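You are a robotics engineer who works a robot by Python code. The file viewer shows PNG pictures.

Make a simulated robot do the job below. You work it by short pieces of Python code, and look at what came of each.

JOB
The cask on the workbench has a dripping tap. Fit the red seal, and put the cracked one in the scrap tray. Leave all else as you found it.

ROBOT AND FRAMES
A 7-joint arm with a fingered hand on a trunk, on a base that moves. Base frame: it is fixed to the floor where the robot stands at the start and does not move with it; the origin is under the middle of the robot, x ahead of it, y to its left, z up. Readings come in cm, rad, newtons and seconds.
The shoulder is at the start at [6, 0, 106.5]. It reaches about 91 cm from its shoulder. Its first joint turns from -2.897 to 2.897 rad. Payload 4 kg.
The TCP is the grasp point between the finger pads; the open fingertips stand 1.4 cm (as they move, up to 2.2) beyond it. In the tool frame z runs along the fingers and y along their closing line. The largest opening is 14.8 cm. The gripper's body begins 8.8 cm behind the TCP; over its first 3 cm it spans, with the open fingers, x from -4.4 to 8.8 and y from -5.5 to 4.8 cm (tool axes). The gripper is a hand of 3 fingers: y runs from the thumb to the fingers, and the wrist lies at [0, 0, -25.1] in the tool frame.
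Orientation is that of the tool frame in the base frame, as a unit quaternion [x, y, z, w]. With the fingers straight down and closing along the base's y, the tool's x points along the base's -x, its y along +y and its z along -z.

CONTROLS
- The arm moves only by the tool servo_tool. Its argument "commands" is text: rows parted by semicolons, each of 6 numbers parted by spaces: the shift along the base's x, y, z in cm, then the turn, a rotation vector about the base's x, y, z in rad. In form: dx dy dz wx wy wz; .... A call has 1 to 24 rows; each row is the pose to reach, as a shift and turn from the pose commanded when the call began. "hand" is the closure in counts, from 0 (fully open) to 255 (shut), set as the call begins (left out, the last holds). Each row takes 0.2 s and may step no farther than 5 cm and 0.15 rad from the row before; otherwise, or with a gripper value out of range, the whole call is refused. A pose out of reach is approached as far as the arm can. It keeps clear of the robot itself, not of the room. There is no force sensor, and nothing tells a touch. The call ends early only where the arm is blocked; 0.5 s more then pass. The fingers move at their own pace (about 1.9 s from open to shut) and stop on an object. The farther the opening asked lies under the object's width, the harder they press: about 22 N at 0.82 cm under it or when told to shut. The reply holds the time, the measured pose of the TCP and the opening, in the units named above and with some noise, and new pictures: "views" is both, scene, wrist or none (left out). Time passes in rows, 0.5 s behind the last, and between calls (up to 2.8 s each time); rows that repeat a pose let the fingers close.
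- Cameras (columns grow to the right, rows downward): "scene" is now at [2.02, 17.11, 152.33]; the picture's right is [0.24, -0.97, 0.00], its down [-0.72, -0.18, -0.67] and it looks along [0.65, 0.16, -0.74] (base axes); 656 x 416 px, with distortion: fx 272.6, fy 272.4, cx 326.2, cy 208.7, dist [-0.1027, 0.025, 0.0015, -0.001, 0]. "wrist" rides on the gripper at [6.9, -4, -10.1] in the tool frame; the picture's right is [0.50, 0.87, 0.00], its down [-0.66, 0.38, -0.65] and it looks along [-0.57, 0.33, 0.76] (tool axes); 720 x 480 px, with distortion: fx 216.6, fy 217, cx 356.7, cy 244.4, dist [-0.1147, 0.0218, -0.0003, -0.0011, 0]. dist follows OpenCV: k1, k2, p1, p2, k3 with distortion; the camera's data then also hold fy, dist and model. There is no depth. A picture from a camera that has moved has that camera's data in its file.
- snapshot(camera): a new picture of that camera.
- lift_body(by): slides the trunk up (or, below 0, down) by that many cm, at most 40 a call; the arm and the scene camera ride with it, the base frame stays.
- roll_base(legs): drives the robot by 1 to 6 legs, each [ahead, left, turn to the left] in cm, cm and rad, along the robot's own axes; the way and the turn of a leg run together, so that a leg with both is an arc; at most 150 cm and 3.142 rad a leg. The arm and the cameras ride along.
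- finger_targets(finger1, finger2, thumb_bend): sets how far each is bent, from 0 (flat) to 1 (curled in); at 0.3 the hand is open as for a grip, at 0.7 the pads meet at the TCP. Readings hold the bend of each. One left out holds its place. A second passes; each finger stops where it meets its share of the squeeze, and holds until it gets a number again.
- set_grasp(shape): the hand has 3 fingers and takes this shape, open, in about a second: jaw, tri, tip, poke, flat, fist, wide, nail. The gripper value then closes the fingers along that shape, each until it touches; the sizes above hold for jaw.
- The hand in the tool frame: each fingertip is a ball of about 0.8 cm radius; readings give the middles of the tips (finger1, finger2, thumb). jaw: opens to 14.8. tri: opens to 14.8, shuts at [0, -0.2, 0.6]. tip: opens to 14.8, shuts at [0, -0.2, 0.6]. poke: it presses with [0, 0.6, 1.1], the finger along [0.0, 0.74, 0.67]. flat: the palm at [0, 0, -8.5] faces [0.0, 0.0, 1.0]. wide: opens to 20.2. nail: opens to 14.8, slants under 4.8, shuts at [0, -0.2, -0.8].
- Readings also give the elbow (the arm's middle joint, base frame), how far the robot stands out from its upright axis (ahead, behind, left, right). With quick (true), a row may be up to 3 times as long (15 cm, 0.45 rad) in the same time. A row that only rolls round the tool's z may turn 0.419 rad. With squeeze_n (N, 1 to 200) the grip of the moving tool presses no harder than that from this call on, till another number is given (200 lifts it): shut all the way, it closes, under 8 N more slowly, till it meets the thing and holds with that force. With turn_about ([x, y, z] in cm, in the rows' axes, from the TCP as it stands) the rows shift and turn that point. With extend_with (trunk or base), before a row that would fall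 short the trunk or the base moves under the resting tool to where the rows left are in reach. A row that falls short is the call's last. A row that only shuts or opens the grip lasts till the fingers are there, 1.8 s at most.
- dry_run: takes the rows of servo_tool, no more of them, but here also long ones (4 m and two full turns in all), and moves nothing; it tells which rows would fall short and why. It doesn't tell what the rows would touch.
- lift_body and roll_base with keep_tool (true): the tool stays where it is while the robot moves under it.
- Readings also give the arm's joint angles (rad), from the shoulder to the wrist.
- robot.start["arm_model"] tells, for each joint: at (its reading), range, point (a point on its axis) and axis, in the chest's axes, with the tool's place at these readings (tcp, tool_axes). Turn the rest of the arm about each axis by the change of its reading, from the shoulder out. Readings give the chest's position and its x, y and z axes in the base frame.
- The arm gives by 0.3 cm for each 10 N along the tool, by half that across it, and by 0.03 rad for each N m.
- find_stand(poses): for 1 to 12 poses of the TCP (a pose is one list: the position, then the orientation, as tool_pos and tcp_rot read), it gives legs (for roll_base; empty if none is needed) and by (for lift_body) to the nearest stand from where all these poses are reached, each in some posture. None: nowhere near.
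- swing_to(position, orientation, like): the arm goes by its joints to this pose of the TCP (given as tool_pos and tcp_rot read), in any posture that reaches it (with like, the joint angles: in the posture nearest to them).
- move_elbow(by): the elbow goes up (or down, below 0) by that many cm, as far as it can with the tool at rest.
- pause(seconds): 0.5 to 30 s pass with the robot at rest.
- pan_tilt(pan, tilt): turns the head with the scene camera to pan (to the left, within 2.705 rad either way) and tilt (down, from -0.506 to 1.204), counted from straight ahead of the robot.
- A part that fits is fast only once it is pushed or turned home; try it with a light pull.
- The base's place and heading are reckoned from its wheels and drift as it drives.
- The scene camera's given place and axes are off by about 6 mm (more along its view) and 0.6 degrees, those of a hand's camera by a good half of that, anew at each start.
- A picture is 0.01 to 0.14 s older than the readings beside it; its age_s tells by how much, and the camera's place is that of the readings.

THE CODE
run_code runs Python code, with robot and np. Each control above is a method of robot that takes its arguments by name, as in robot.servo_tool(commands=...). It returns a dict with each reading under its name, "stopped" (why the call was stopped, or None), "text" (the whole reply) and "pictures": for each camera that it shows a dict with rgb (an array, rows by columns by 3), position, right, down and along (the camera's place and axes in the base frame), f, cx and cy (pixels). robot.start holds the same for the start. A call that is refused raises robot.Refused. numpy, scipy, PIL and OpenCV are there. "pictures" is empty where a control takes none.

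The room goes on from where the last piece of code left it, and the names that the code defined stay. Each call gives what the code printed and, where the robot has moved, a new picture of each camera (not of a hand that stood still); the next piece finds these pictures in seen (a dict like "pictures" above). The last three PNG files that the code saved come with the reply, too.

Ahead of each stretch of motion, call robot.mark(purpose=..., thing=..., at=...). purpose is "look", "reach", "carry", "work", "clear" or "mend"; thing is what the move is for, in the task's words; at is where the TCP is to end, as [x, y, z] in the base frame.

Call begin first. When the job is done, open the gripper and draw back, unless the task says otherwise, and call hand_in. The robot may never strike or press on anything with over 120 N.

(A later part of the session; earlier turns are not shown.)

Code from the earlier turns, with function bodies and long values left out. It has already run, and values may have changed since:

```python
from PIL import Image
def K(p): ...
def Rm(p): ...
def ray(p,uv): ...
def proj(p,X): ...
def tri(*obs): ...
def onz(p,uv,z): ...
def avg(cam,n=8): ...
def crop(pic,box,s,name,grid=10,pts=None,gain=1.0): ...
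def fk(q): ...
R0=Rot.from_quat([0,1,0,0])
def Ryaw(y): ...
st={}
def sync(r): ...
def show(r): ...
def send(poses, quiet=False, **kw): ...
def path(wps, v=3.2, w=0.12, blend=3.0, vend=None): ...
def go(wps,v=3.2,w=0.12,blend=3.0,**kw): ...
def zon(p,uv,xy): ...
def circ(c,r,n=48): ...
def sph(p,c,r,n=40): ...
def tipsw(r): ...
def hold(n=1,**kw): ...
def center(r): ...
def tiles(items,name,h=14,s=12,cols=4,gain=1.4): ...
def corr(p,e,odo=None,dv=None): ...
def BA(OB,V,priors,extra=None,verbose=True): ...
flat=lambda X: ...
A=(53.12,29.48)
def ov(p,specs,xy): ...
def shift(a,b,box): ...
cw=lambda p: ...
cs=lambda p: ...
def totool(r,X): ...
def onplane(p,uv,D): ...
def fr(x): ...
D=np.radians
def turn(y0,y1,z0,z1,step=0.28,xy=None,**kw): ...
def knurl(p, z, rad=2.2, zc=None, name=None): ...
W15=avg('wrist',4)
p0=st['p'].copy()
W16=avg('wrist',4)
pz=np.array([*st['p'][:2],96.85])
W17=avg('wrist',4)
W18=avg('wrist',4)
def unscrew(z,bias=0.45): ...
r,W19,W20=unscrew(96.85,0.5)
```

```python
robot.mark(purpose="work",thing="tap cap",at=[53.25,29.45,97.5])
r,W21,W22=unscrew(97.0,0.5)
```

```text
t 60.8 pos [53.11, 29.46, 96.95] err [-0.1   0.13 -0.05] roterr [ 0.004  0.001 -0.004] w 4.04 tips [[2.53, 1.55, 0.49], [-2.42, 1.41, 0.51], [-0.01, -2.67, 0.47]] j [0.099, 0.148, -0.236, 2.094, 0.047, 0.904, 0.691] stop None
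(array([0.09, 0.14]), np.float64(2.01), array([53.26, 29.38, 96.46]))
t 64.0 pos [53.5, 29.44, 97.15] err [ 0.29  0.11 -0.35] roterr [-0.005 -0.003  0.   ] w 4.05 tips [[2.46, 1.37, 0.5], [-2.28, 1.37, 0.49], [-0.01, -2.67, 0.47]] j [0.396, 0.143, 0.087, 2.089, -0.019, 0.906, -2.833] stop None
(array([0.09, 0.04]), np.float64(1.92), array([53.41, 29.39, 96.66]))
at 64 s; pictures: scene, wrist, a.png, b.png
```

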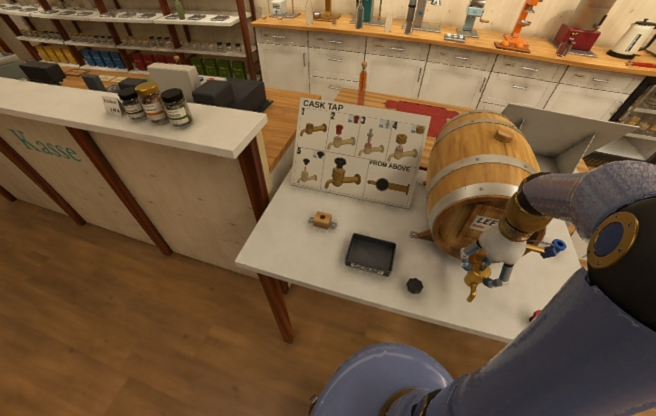

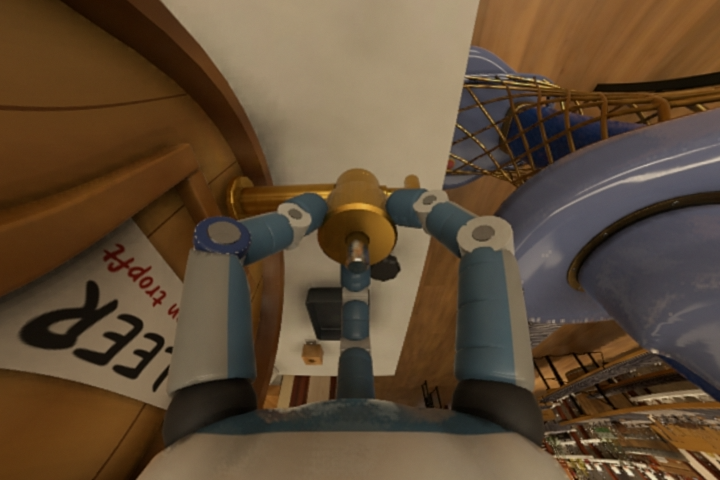

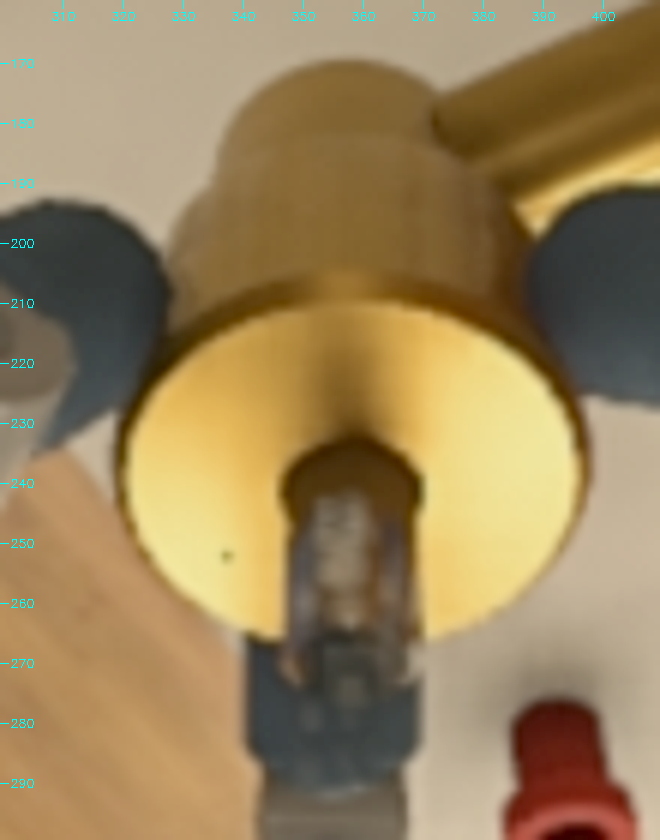

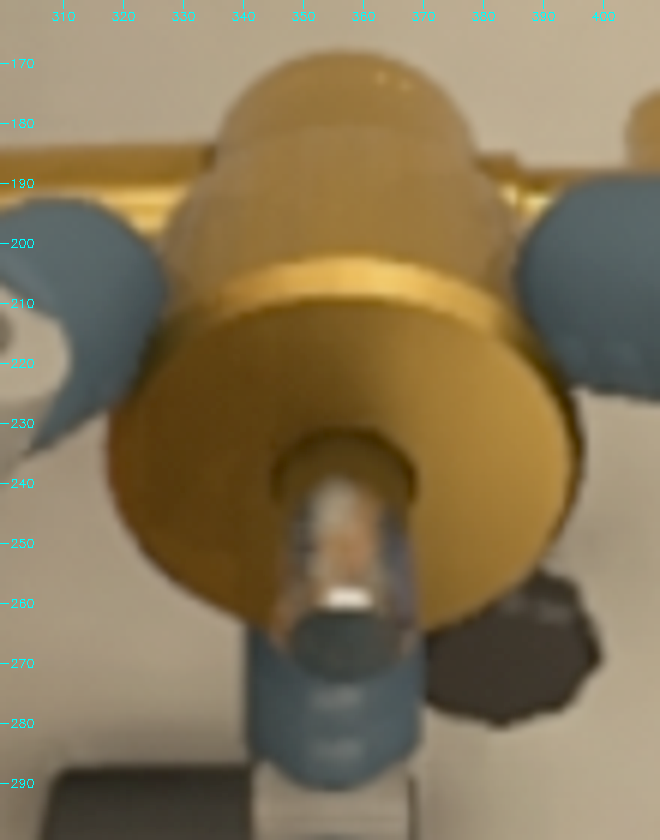

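```python
def prof(p,u0,u1,v0,v1):
    a=p['rgb'][v0:v1,u0:u1].astype(float).mean(1);return a
def edge(p,v0,v1,ch,sign,u=356):
    a=p['rgb'][v0:v1,u-2:u+3].astype(float).mean(1)@np.array(ch);d=sign*np.diff(a);i=np.argmax(d[1:-1])+1
    o=0.5*(d[i-1]-d[i+1])/(d[i-1]-2*d[i]+d[i+1]);return round(v0+i+.5+o,2)
rows=[]
for n in ['W13','W15','W16','W18','W20','W22']:
    p=eval(n);b=edge(p,163,176,[0,0,1],-1);c=edge(p,204,216,[1,1,0],-1);s_=edge(p,257,275,[1,1,1],-1)
    print(n,b,c,s_,'cap-body',round(c-b,2),'spindle-cap',round(s_-c,2),'spindle-body',round(s_-b,2))
for n in ['W11','W14','W17','W19','W21']:
    p=eval(n);b=edge(p,163,176,[0,0,1],-1);h=edge(p,226,238,[1,1,0],-1);print(n,b,h,round(h-b,2))
p=cw(W22);v=p['position'][:2]-np.array(A);v/=np.linalg.norm(v)
for z in (97.5,98,98.5): print(z,proj(p,[*(np.array(A)+v*2.0),z]),proj(p,[*(np.array(A)+v*.65),z]))
Image.fromarray(np.hstack([np.array(Image.fromarray(eval(n)['rgb']).crop((325,160,390,290)).resize((260,520),Image.BICUBIC)) for n in ['W13','W15','W18','W20','W22']])).save('a.png')
Image.fromarray(np.hstack([np.array(Image.fromarray(eval(n)['rgb']).crop((325,160,390,290)).resize((260,520),Image.BICUBIC)) for n in ['W11','W14','W17','W19','W21']])).save('b.png')
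```

```text
W13 171.36 210.9 270.92 cap-body 39.54 spindle-cap 60.02 spindle-body 99.56
W15 171.25 211.05 267.85 cap-body 39.8 spindle-cap 56.8 spindle-body 96.6
W16 170.67 210.1 266.98 cap-body 39.43 spindle-cap 56.88 spindle-body 96.31
W18 169.16 207.73 262.81 cap-body 38.57 spindle-cap 55.08 spindle-body 93.65
W20 169.37 209.4 262.68 cap-body 40.03 spindle-cap 53.28 spindle-body 93.31
W22 168.13 208.69 260.63 cap-body 40.56 spindle-cap 51.94 spindle-body 92.5
W11 170.87 232.29 61.42
W14 171.92 233.42 61.5
W17 170.24 231.09 60.85
W19 170.64 233.35 62.71
W21 169.47 232.8 63.33
97.5 [[357.90684135 207.77331827]] [[358.05930432 228.63545382]]
98 [[357.94530942 212.93995492]] [[358.09816762 234.12546547]]
98.5 [[357.98613243 218.49309208]] [[358.13907899 239.98599664]]
at 64 s; pictures: a.png, b.png
```

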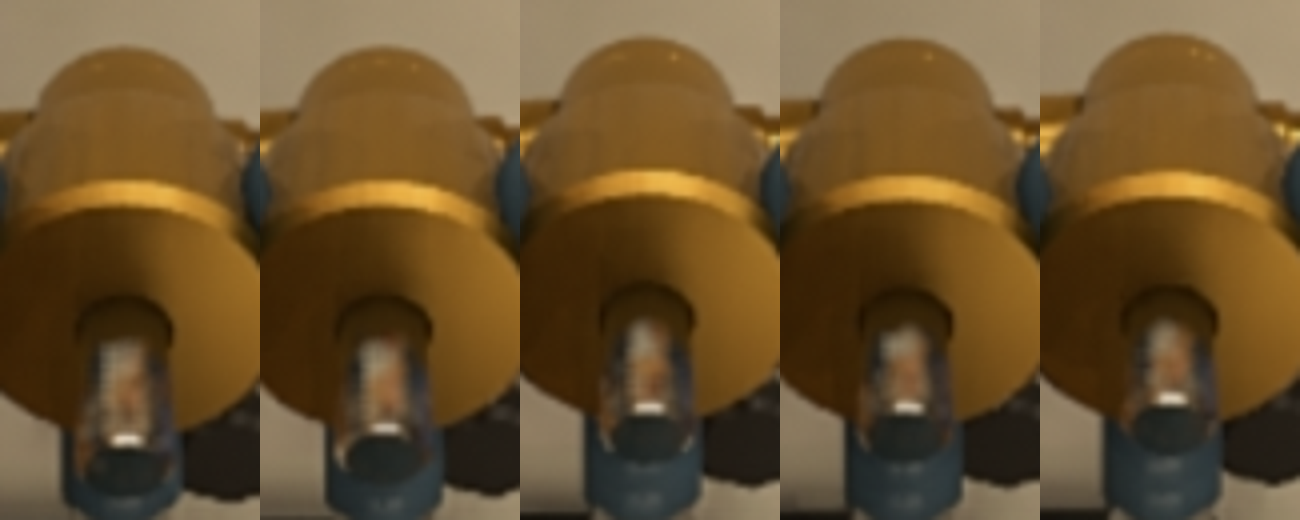

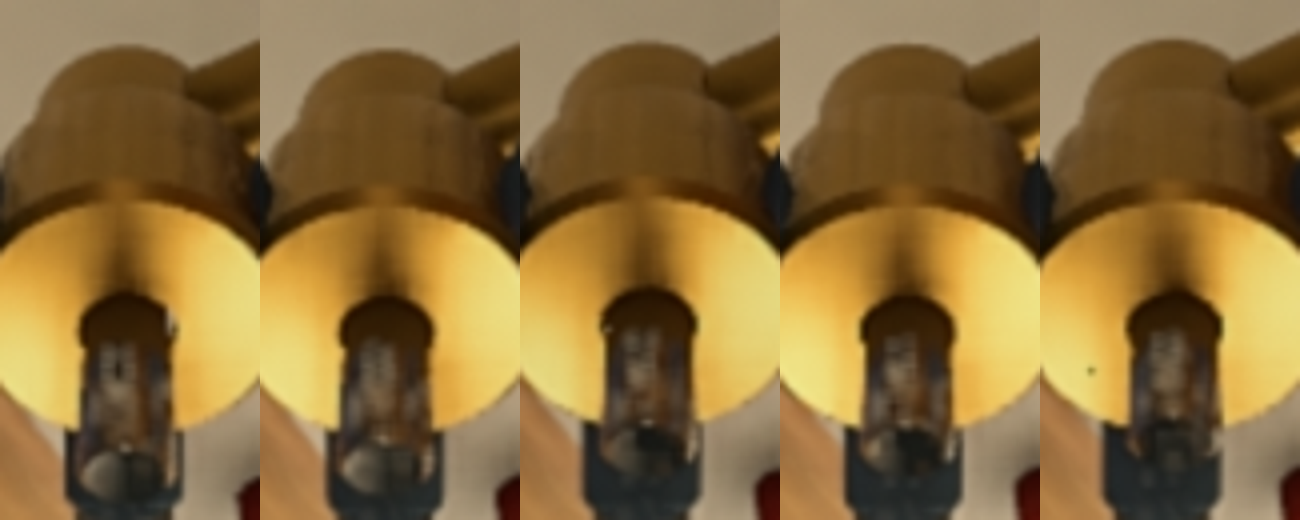

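```python
robot.mark(purpose="work",thing="tap cap",at=[53.25,29.45,97.5])
r,W23,W24=unscrew(97.0,0.45)
def meas(p):
    b=edge(p,163,176,[0,0,1],-1);c=edge(p,204,216,[1,1,0],-1);s_=edge(p,250,275,[1,1,1],-1)
    db,dc,ds=b-171.36,c-210.9,s_-270.92
    dz,a=np.linalg.solve([[-4.3,9],[-17,15]],[db,ds]);return b,c,s_,'cap rise since stroke 1',round((dc+10.4*dz-15*a)/10.4,2)
for n in ['W15','W18','W20','W22','W24']: print(n,meas(eval(n)))
```

```text
t 68.2 pos [53.22, 29.55, 97.03] err [0.01 0.22 0.03] roterr [ 0.004 -0.001 -0.002] w 4.15 tips [[2.5, 1.37, 0.49], [-2.55, 1.45, 0.56], [-0.04, -2.71, 0.56]] j [0.094, 0.152, -0.243, 2.089, 0.051, 0.906, 0.686] stop None
(array([-0.05,  0.12]), np.float64(2.03), array([53.24, 29.42, 96.49]))
t 71.6 pos [53.19, 29.51, 97.4] err [-0.02  0.18 -0.05] roterr [-0.004 -0.002 -0.001] w 4.04 tips [[2.36, 1.56, 0.53], [-2.45, 1.47, 0.54], [-0.02, -2.57, 0.51]] j [0.396, 0.138, 0.087, 2.086, -0.017, 0.915, -2.827] stop None
(array([-0.02,  0.18]), np.float64(1.95), array([53.05, 29.63, 96.87]))
W15 (np.float64(171.25), np.float64(211.05), np.float64(267.85), 'cap rise since stroke 1', np.float64(0.12))
W18 (np.float64(169.16), np.float64(207.73), np.float64(262.81), 'cap rise since stroke 1', np.float64(0.19))
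W20 (np.float64(169.37), np.float64(209.4), np.float64(262.68), 'cap rise since stroke 1', np.float64(0.33))
W22 (np.float64(168.13), np.float64(208.69), np.float64(260.63), 'cap rise since stroke 1', np.float64(0.46))
W24 (np.float64(165.61), np.float64(213.02), np.float64(257.12), 'cap rise since stroke 1', np.float64(1.26))
at 72 s; pictures: scene, wrist, a.png, b.png
```

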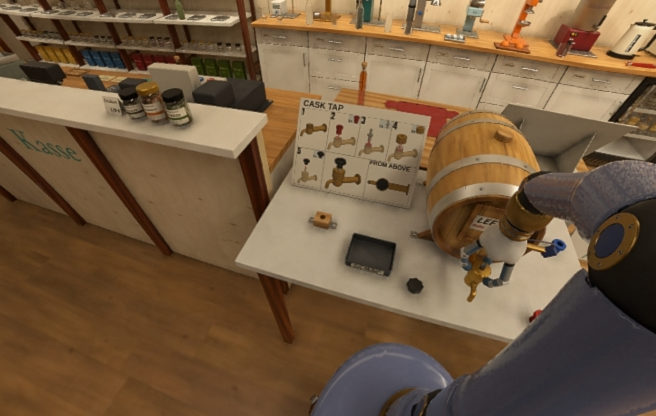

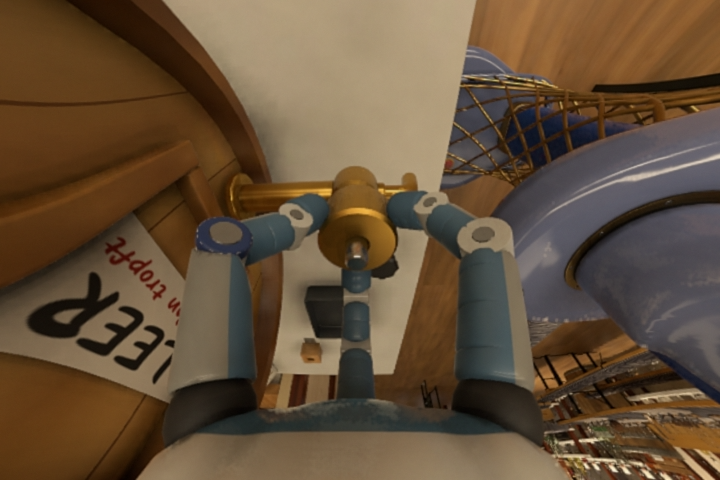

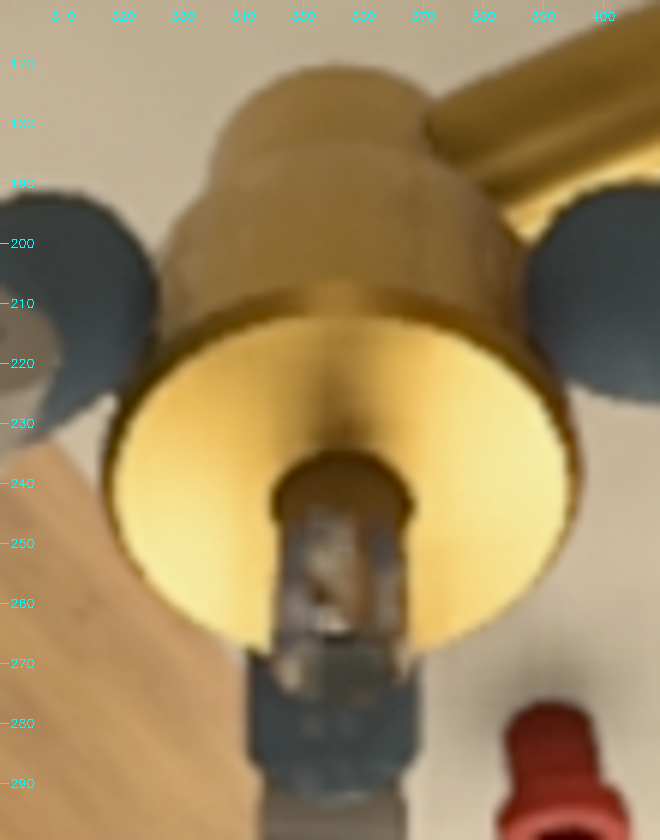

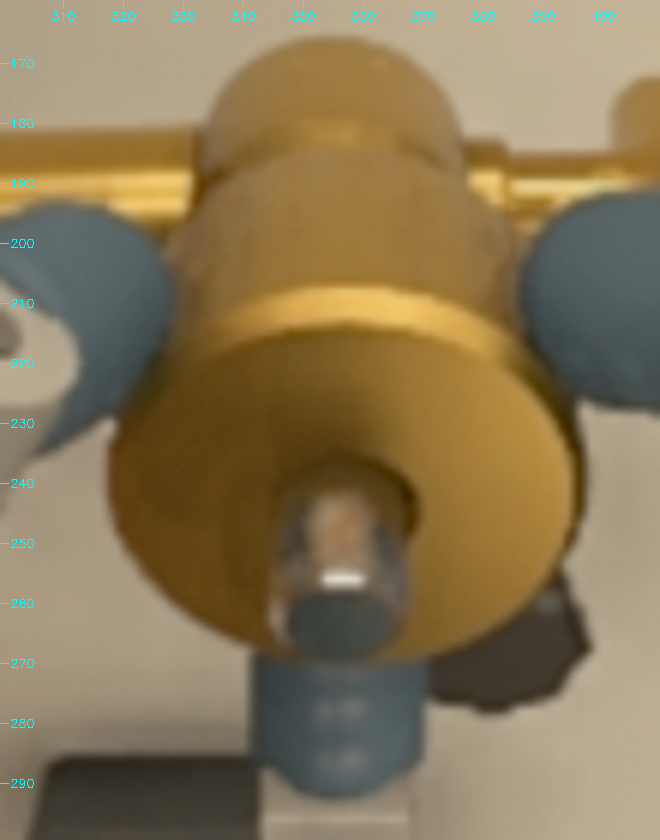

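```python
robot.mark(purpose="work",thing="tap cap",at=[53.3,29.4,105.5])
CAP_XY=st['p'][:2]+[0.12,-0.14]
r=send([(np.r_[CAP_XY,z],Ryaw(D(55))) for z in (97.7,98.3,99.1,100.0)])
print(center(r))
W25=avg('wrist',4);S25=avg('scene',4)
crop(W25,(300,140,410,300),6,'a.png',gain=1.4)
crop(S25,(450,235,530,305),11,'b.png',gain=1.4)
```

```text
t 73.0 pos [53.35, 29.47, 100.15] err [0.02 0.28 0.15] roterr [-0.004 -0.002 -0.001] w 4.04 tips [[2.36, 1.56, 0.53], [-2.45, 1.47, 0.54], [-0.04, -2.58, 0.51]] j [0.398, 0.101, 0.086, 2.04, -0.014, 0.997, -2.833] stop None
(array([-0.02,  0.17]), np.float64(1.95), array([53.22, 29.58, 99.62]))
at 73 s; pictures: scene, wrist, a.png, b.png
```

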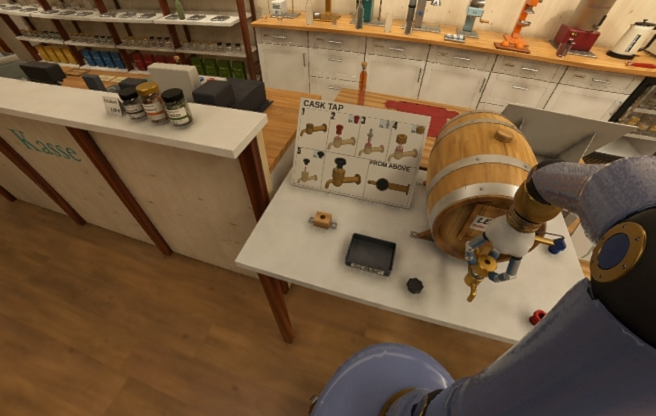

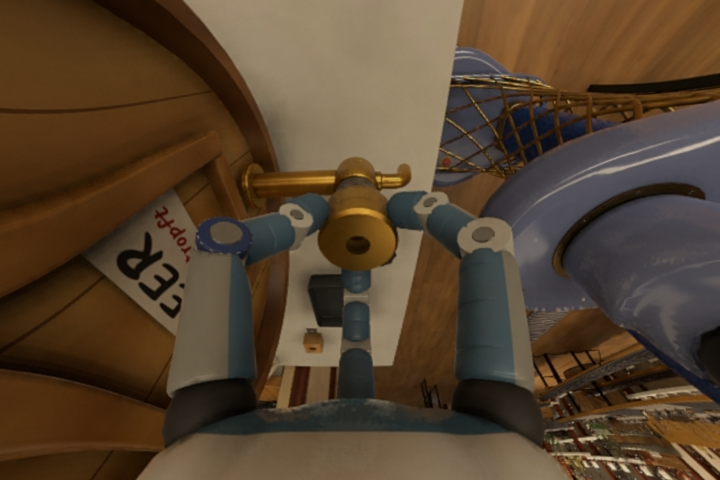

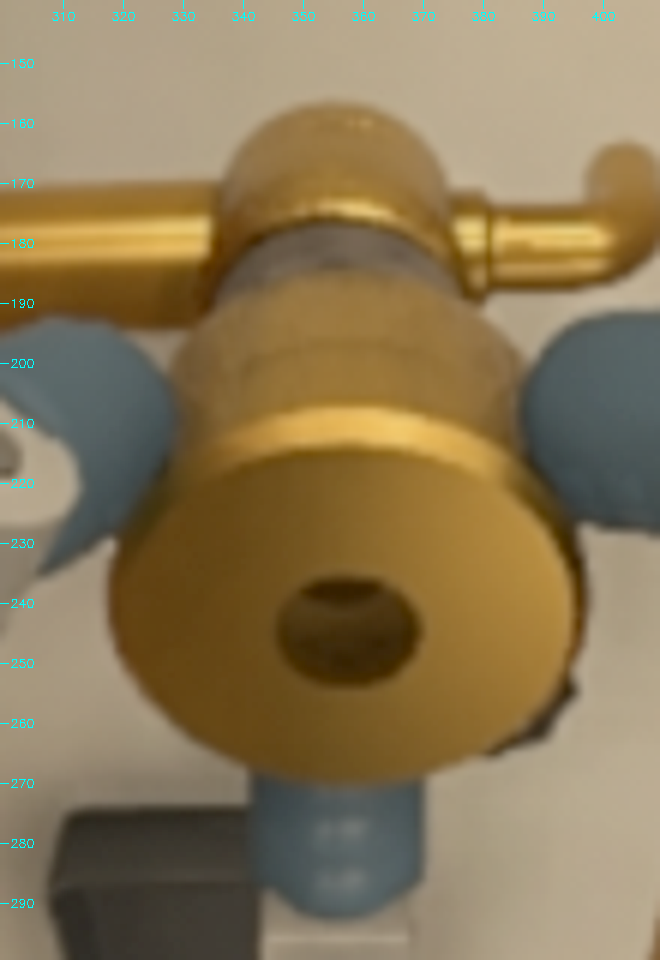

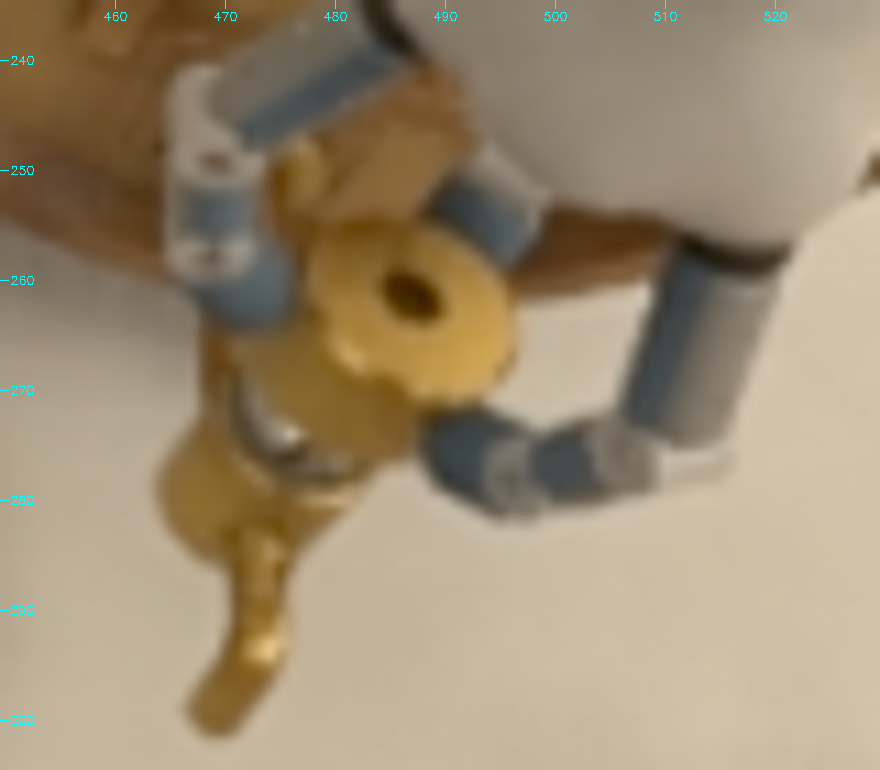

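```python
robot.mark(purpose="carry",thing="tap cap",at=[54,2.5,88.1])
p=cw(W25);c=np.array([53.25,29.58]);v=p['position'][:2]-c;v/=np.linalg.norm(v)
print('cap bottom',zon(p,(357,184.7),c+v*2.2),'cap top',zon(p,(357.5,245),c),'TCP z',r['tool_pos'][2])
r=go([(np.r_[CAP_XY,105.0],D(55))],v=2.5)
W26=avg('wrist',4);S26=avg('scene',6)
crop(W26,(300,120,410,280),6,'a.png',gain=1.4)
crop(S26,(450,235,530,305),11,'b.png',gain=1.4)
```

```text
cap bottom [52.82 27.41 97.58] cap top [ 52.99  29.6  100.78] TCP z 100.15
t 74.8 pos [53.4, 29.33, 105.03] err [0.07 0.14 0.03] roterr [-0.004 -0.002 -0.001] w 4.04 tips [[2.36, 1.56, 0.53], [-2.45, 1.47, 0.54], [-0.04, -2.58, 0.51]] j [0.398, 0.051, 0.084, 1.939, -0.009, 1.15, -2.84] stop None
at 75 s; pictures: scene, wrist, a.png, b.png
```

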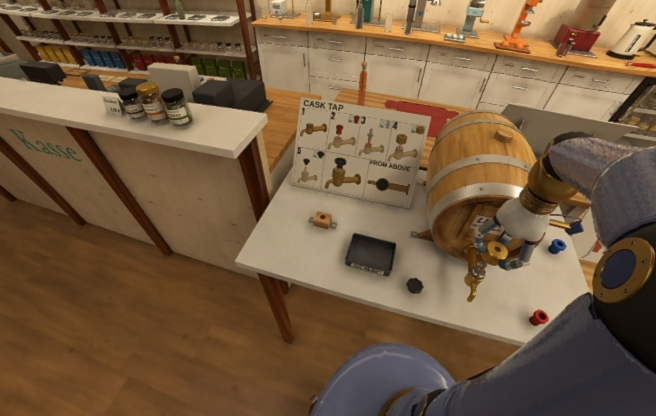

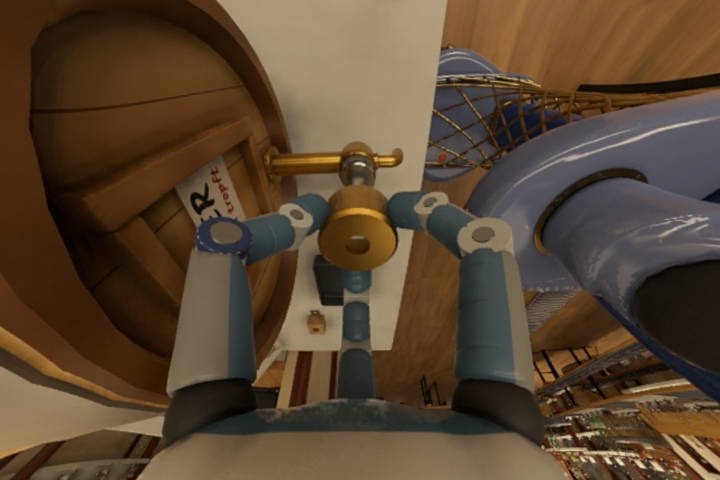

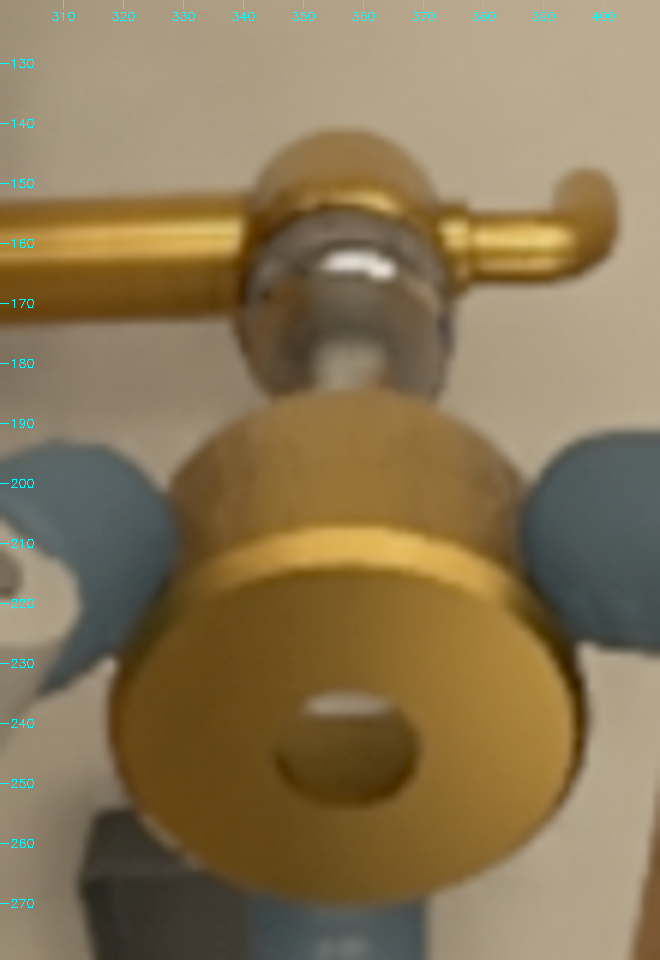

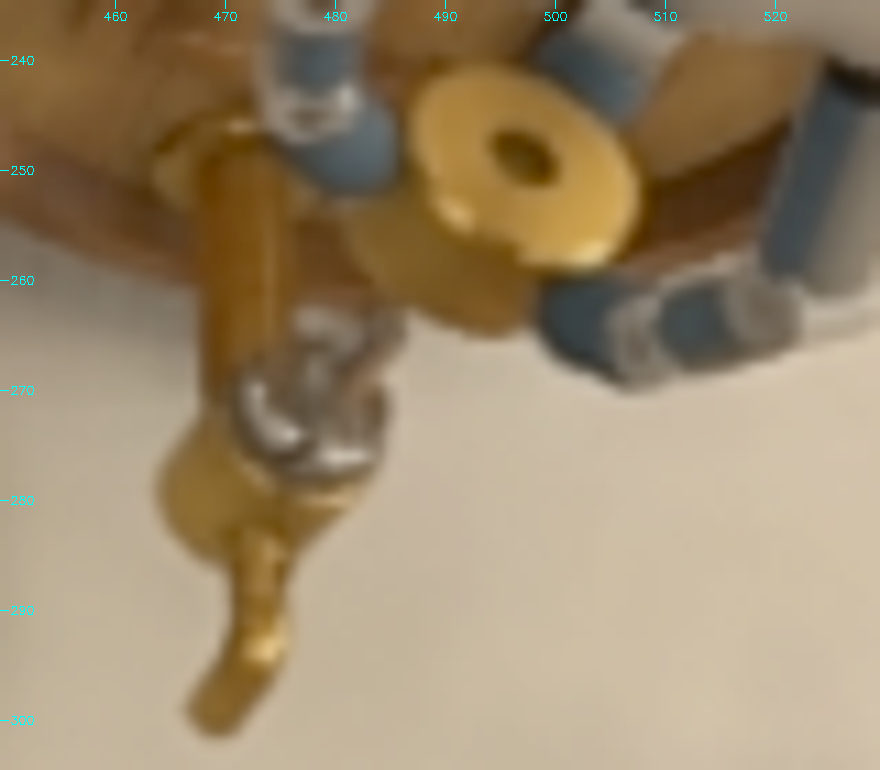

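```python
robot.mark(purpose="carry",thing="tap cap",at=[54,2.5,88.1])
ps=path([((52,22,105.3),D(38)),((53.3,3.5,99),D(3)),((54,2.5,90),0)],blend=5)
ps=ps[:-1]+[(np.array([54,2.5,z]),Ryaw(0)) for z in (89.4,88.6,88.2,88.0)]
for p_,R_ in ps: print(p_.round(1),round(np.degrees((R_*R0.inv()).as_rotvec()[2])),end=' | ')
r=send(ps)
print(center(r))
W27=avg('wrist',4)
print(shift(W26,W27,(335,200,380,260)))
crop(W27,(270,150,440,310),6,'a.png',gain=1.4)
```

```text
[ 53.2  28.5 105. ] 53 | [ 52.8  26.5 105.1] 49 | [ 52.4  23.8 105.2] 42 | [ 52.2  21.  104.8] 36 | [ 52.3  18.2 104. ] 31 | [ 52.5  15.4 103. ] 25 | [ 52.7  12.6 102.1] 20 | [ 52.9   9.7 101.1] 14 | [ 53.1   6.9 100.1] 9 | [53.3  4.5 98.5] 3 | [53.5  3.2 95.9] 2 | [53.8  2.8 92.9] 1 | [53.9  2.6 90.7] 0 | [54.   2.5 89.4] 0 | [54.   2.5 88.6] 0 | [54.   2.5 88.2] 0 | [54.   2.5 88. ] 0 | t 78.5 pos [53.97, 2.6, 88.05] err [-0.03  0.1   0.05] roterr [-0.002  0.     0.   ] w 4.05 tips [[2.36, 1.56, 0.53], [-2.54, 1.52, 0.49], [-0.04, -2.58, 0.51]] j [0.691, 0.693, -0.195, 1.553, 0.155, 0.909, -2.508] stop None
(array([-0.08,  0.21]), np.float64(1.99), array([54.05,  2.81, 87.54]))
(array([-1.  ,  0.25]), 0.502)
at 79 s; pictures: scene, wrist, a.png
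```

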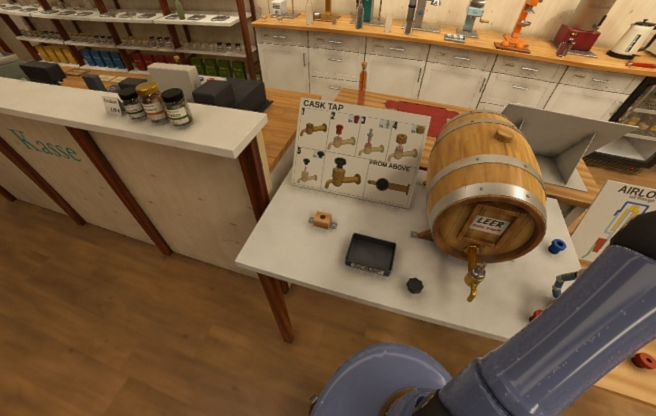

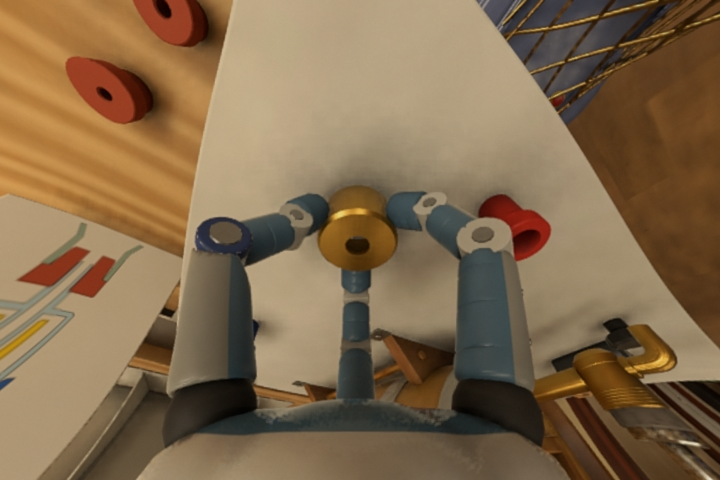

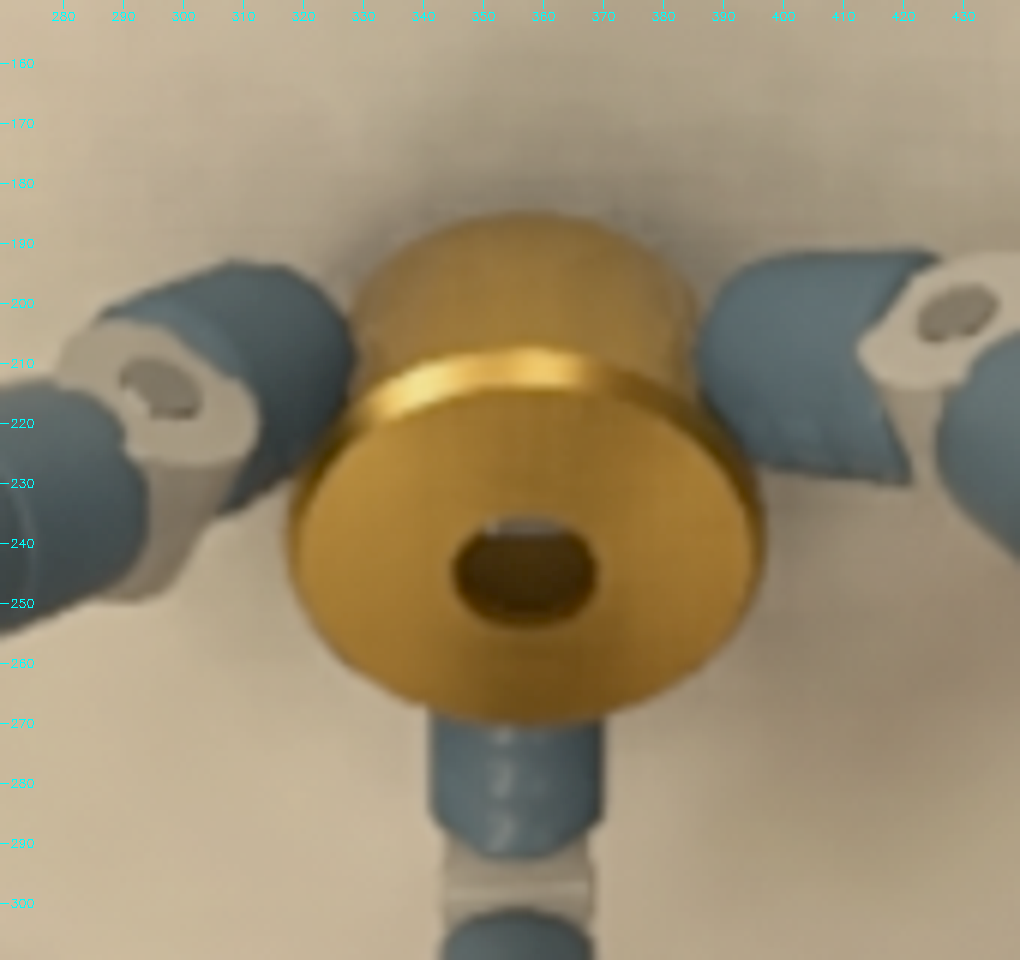

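```python
robot.mark(purpose="clear",thing="tap cap",at=[54,2.5,88.1])
CAP_TBL=st['p'].copy()
r=hold(1,hand=145)
W28=avg('wrist',8);S28=avg('scene',8)
print(shift(W27,W28,(335,200,380,260)))
A=(53.25,29.46)
sp=[(91.5,1.65),(94.0,1.65),(95.0,1.6),(96.3,1.5),(97,1.5)]
crop(W28,(560,310,720,480),6,'a.png',gain=1.5,pts=ov(cw(W28),sp,A))
crop(S28,(455,245,505,305),16,'b.png',gain=1.4)
crop(W28,(470,180,570,280),8,'c.png',gain=1.3)
```

```text
t 80.0 pos [53.95, 2.5, 88.01] err [-0.05  0.    0.01] roterr [-0.004  0.     0.   ] w 6.35 tips [[3.38, 2.06, 0.61], [-3.33, 1.98, 0.62], [0.02, -4.01, 0.57]] j [0.691, 0.691, -0.195, 1.553, 0.155, 0.909, -2.508] stop None
(array([ 0.5 , -6.75]), 0.973)
at 80 s; pictures: scene, wrist, a.png, b.png, c.png
```

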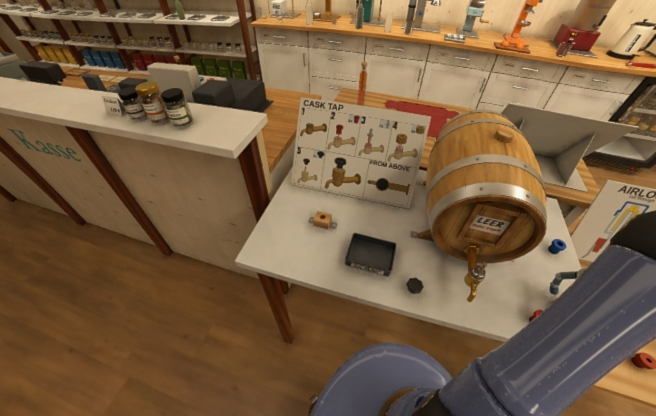

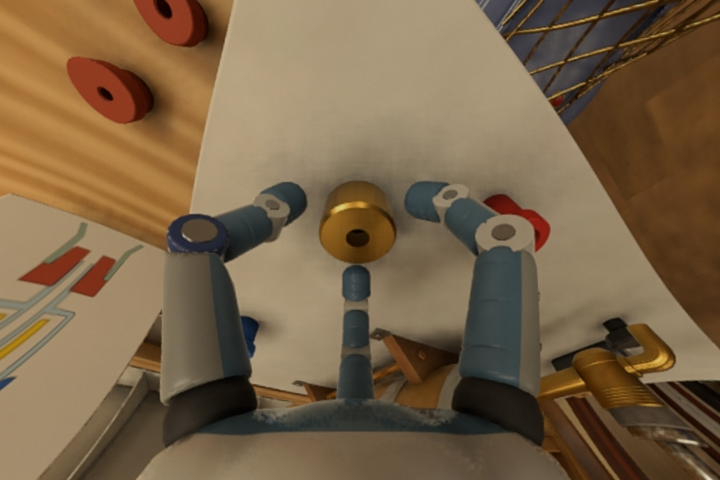

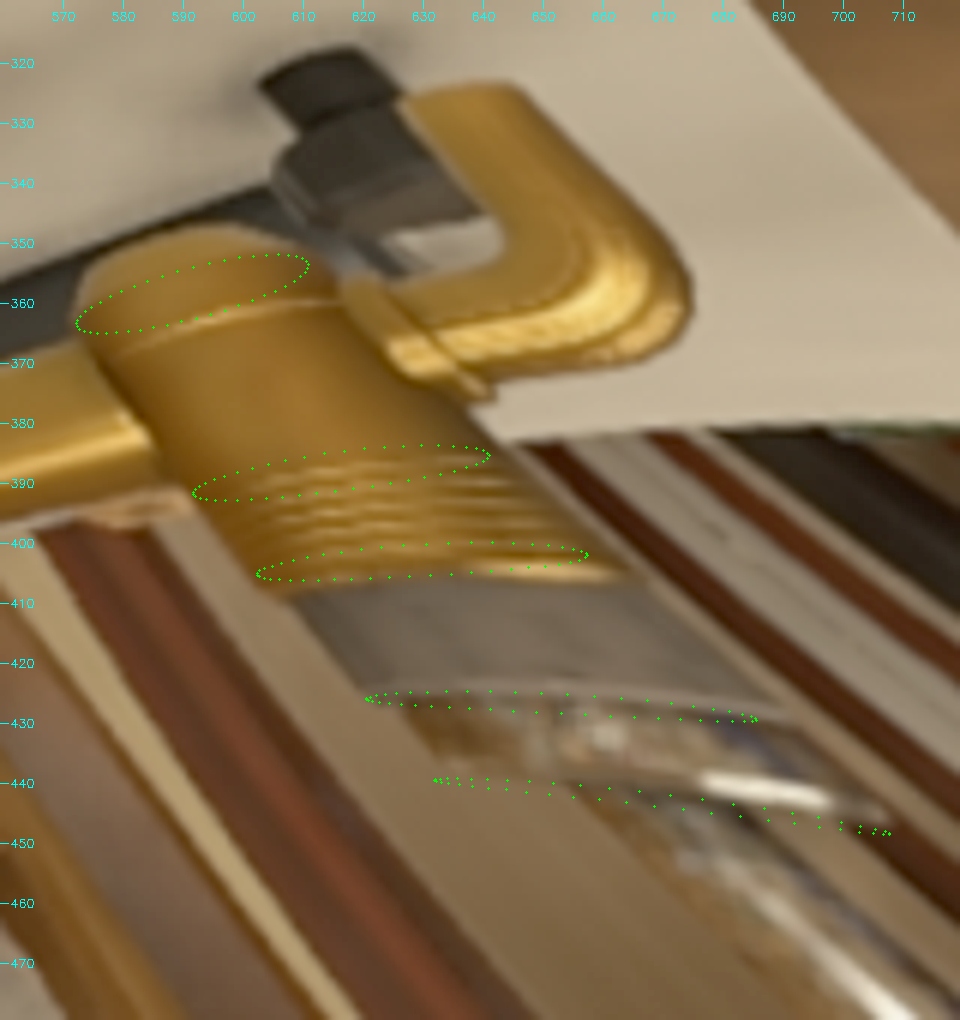

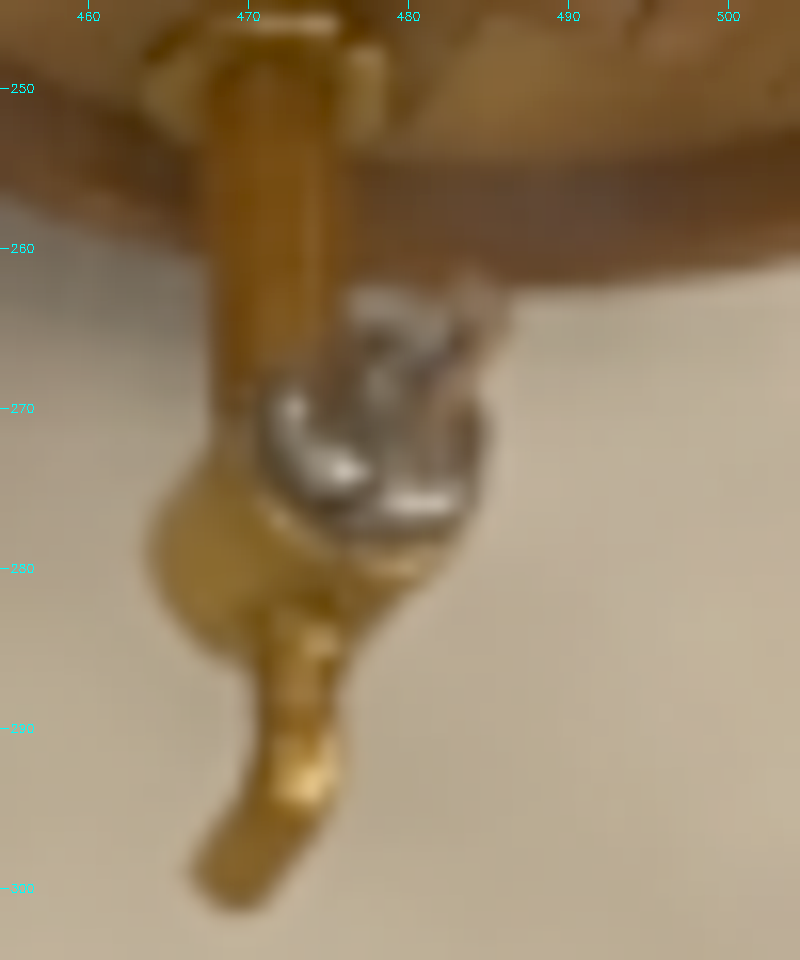

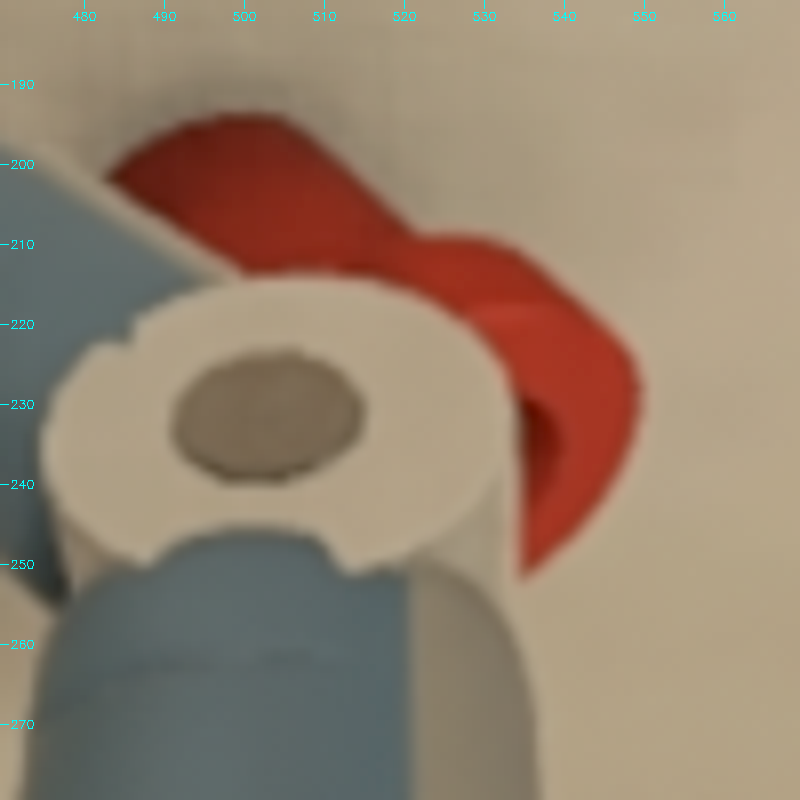

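```python
print('cap top on table',zon(cw(W28),(357.7,238),(54.0,2.7)))
robot.mark(purpose="reach",thing="tap spindle",at=[53.25,29.45,99.0])
TAP=np.array([53.28,29.3,0])
ps=path([((53.8,2.8,95),0),((51.8,16,103.5),0),(TAP+[0,0,104.2],0),(TAP+[0,0,98.9],0)],blend=4)
for p_,R_ in ps: print(p_.round(1),end=' | ')
r=send(ps)
W29=avg('wrist',6)
r=hold(1,hand=255);print(center(r))
W30=avg('wrist',6)
crop(W29,(300,150,410,290),7,'a.png',gain=1.4)
crop(W30,(300,150,410,290),7,'b.png',gain=1.4)
```

```text
cap top on table [53.92  2.84 88.18]
[54.   2.5 88.8] | [53.9  2.6 91.1] | [53.8  3.2 94.1] | [53.5  5.  96.4] | [53.1  7.6 98.1] | [52.7 10.2 99.7] | [ 52.3  12.7 101.4] | [ 52.1  15.4 102.8] | [ 52.1  18.4 103.5] | [ 52.4  21.4 103.8] | [ 52.7  24.5 103.9] | [ 53.1  27.5 104.1] | [ 53.3  29.3 102. ] | [53.3 29.3 99.7] | [53.3 29.3 98.9] | t 83.5 pos [53.21, 29.35, 98.9] err [-0.07  0.05  0.  ] roterr [-0.002  0.     0.   ] w 6.35 tips [[3.38, 2.06, 0.61], [-3.33, 1.98, 0.62], [0.02, -4.01, 0.57]] j [0.283, 0.12, -0.038, 2.058, 0.002, 0.963, -1.892] stop None
t 86.2 pos [53.2, 29.33, 98.91] err [-0.08  0.03  0.01] roterr [-0.004  0.     0.   ] w 0.61 tips [[1.14, 0.64, 0.65], [-0.98, 0.5, 0.53], [-0.05, -0.81, 0.55]] j [0.283, 0.119, -0.038, 2.058, 0.002, 0.963, -1.892] stop None
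(array([0.1 , 0.28]), np.float64(0.3), array([53.1 , 29.61, 98.33]))
at 86 s; pictures: scene, wrist, a.png, b.png
```

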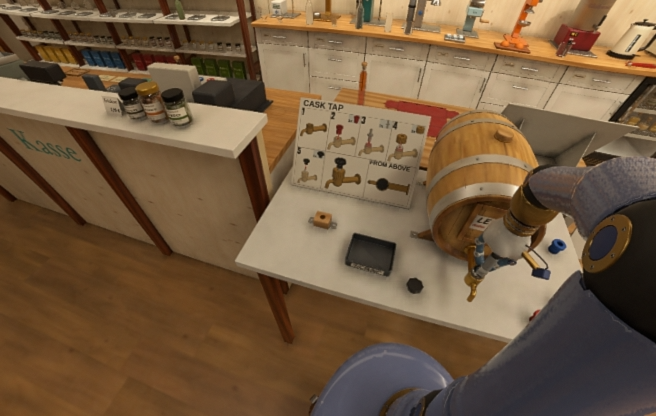

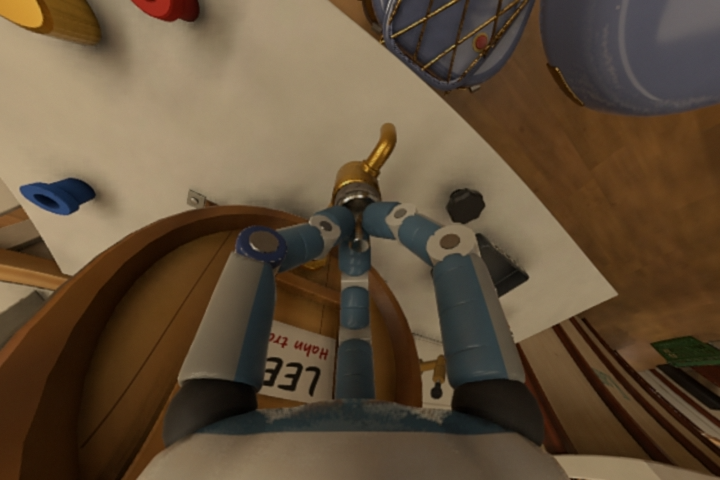

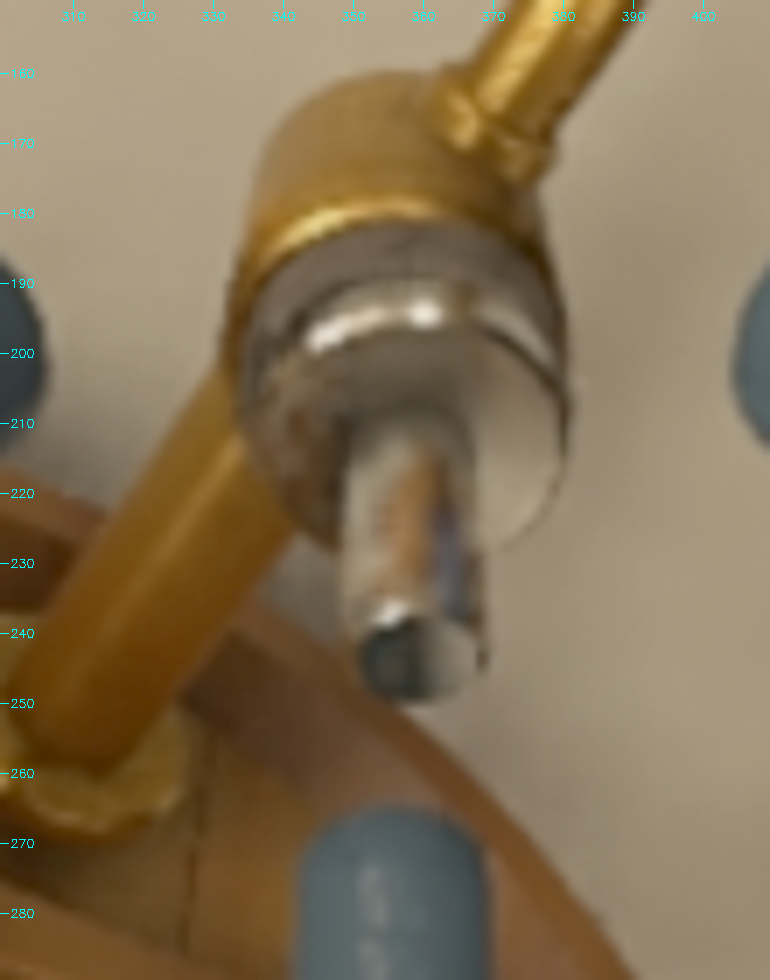

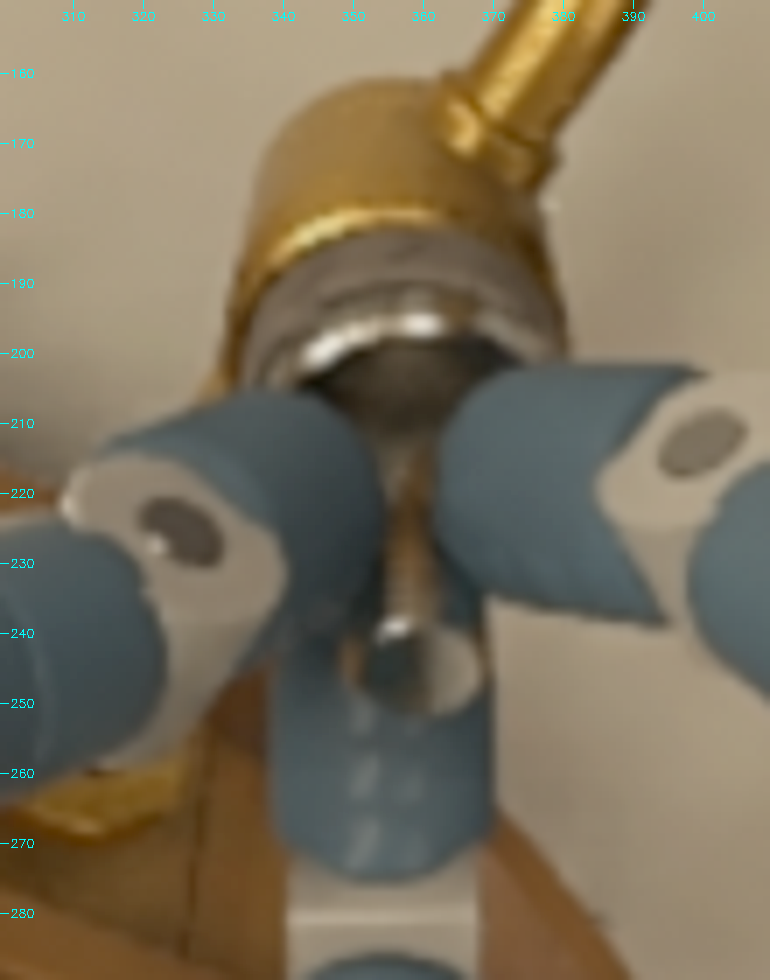

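```python
robot.mark(purpose="work",thing="tap spindle",at=[53.25,29.45,104.5])
SP_CMD=st['p'].copy()
r=send([(TAP+[0,0,z],Ryaw(0)) for z in (99.15,99.6,100.3)])
print(center(r))
W31=avg('wrist',4)
crop(W31,(300,150,410,290),7,'a.png',gain=1.4)
```

```text
t 87.3 pos [53.26, 29.38, 100.28] err [-0.02  0.08 -0.02] roterr [-0.004  0.     0.   ] w 0.65 tips [[1.14, 0.64, 0.65], [-0.98, 0.5, 0.53], [-0.05, -0.81, 0.55]] j [0.283, 0.099, -0.038, 2.033, 0.002, 1.007, -1.89] stop None
(array([0.1 , 0.28]), np.float64(0.3), array([53.16, 29.66, 99.7 ]))
at 87 s; pictures: scene, wrist, a.png
```

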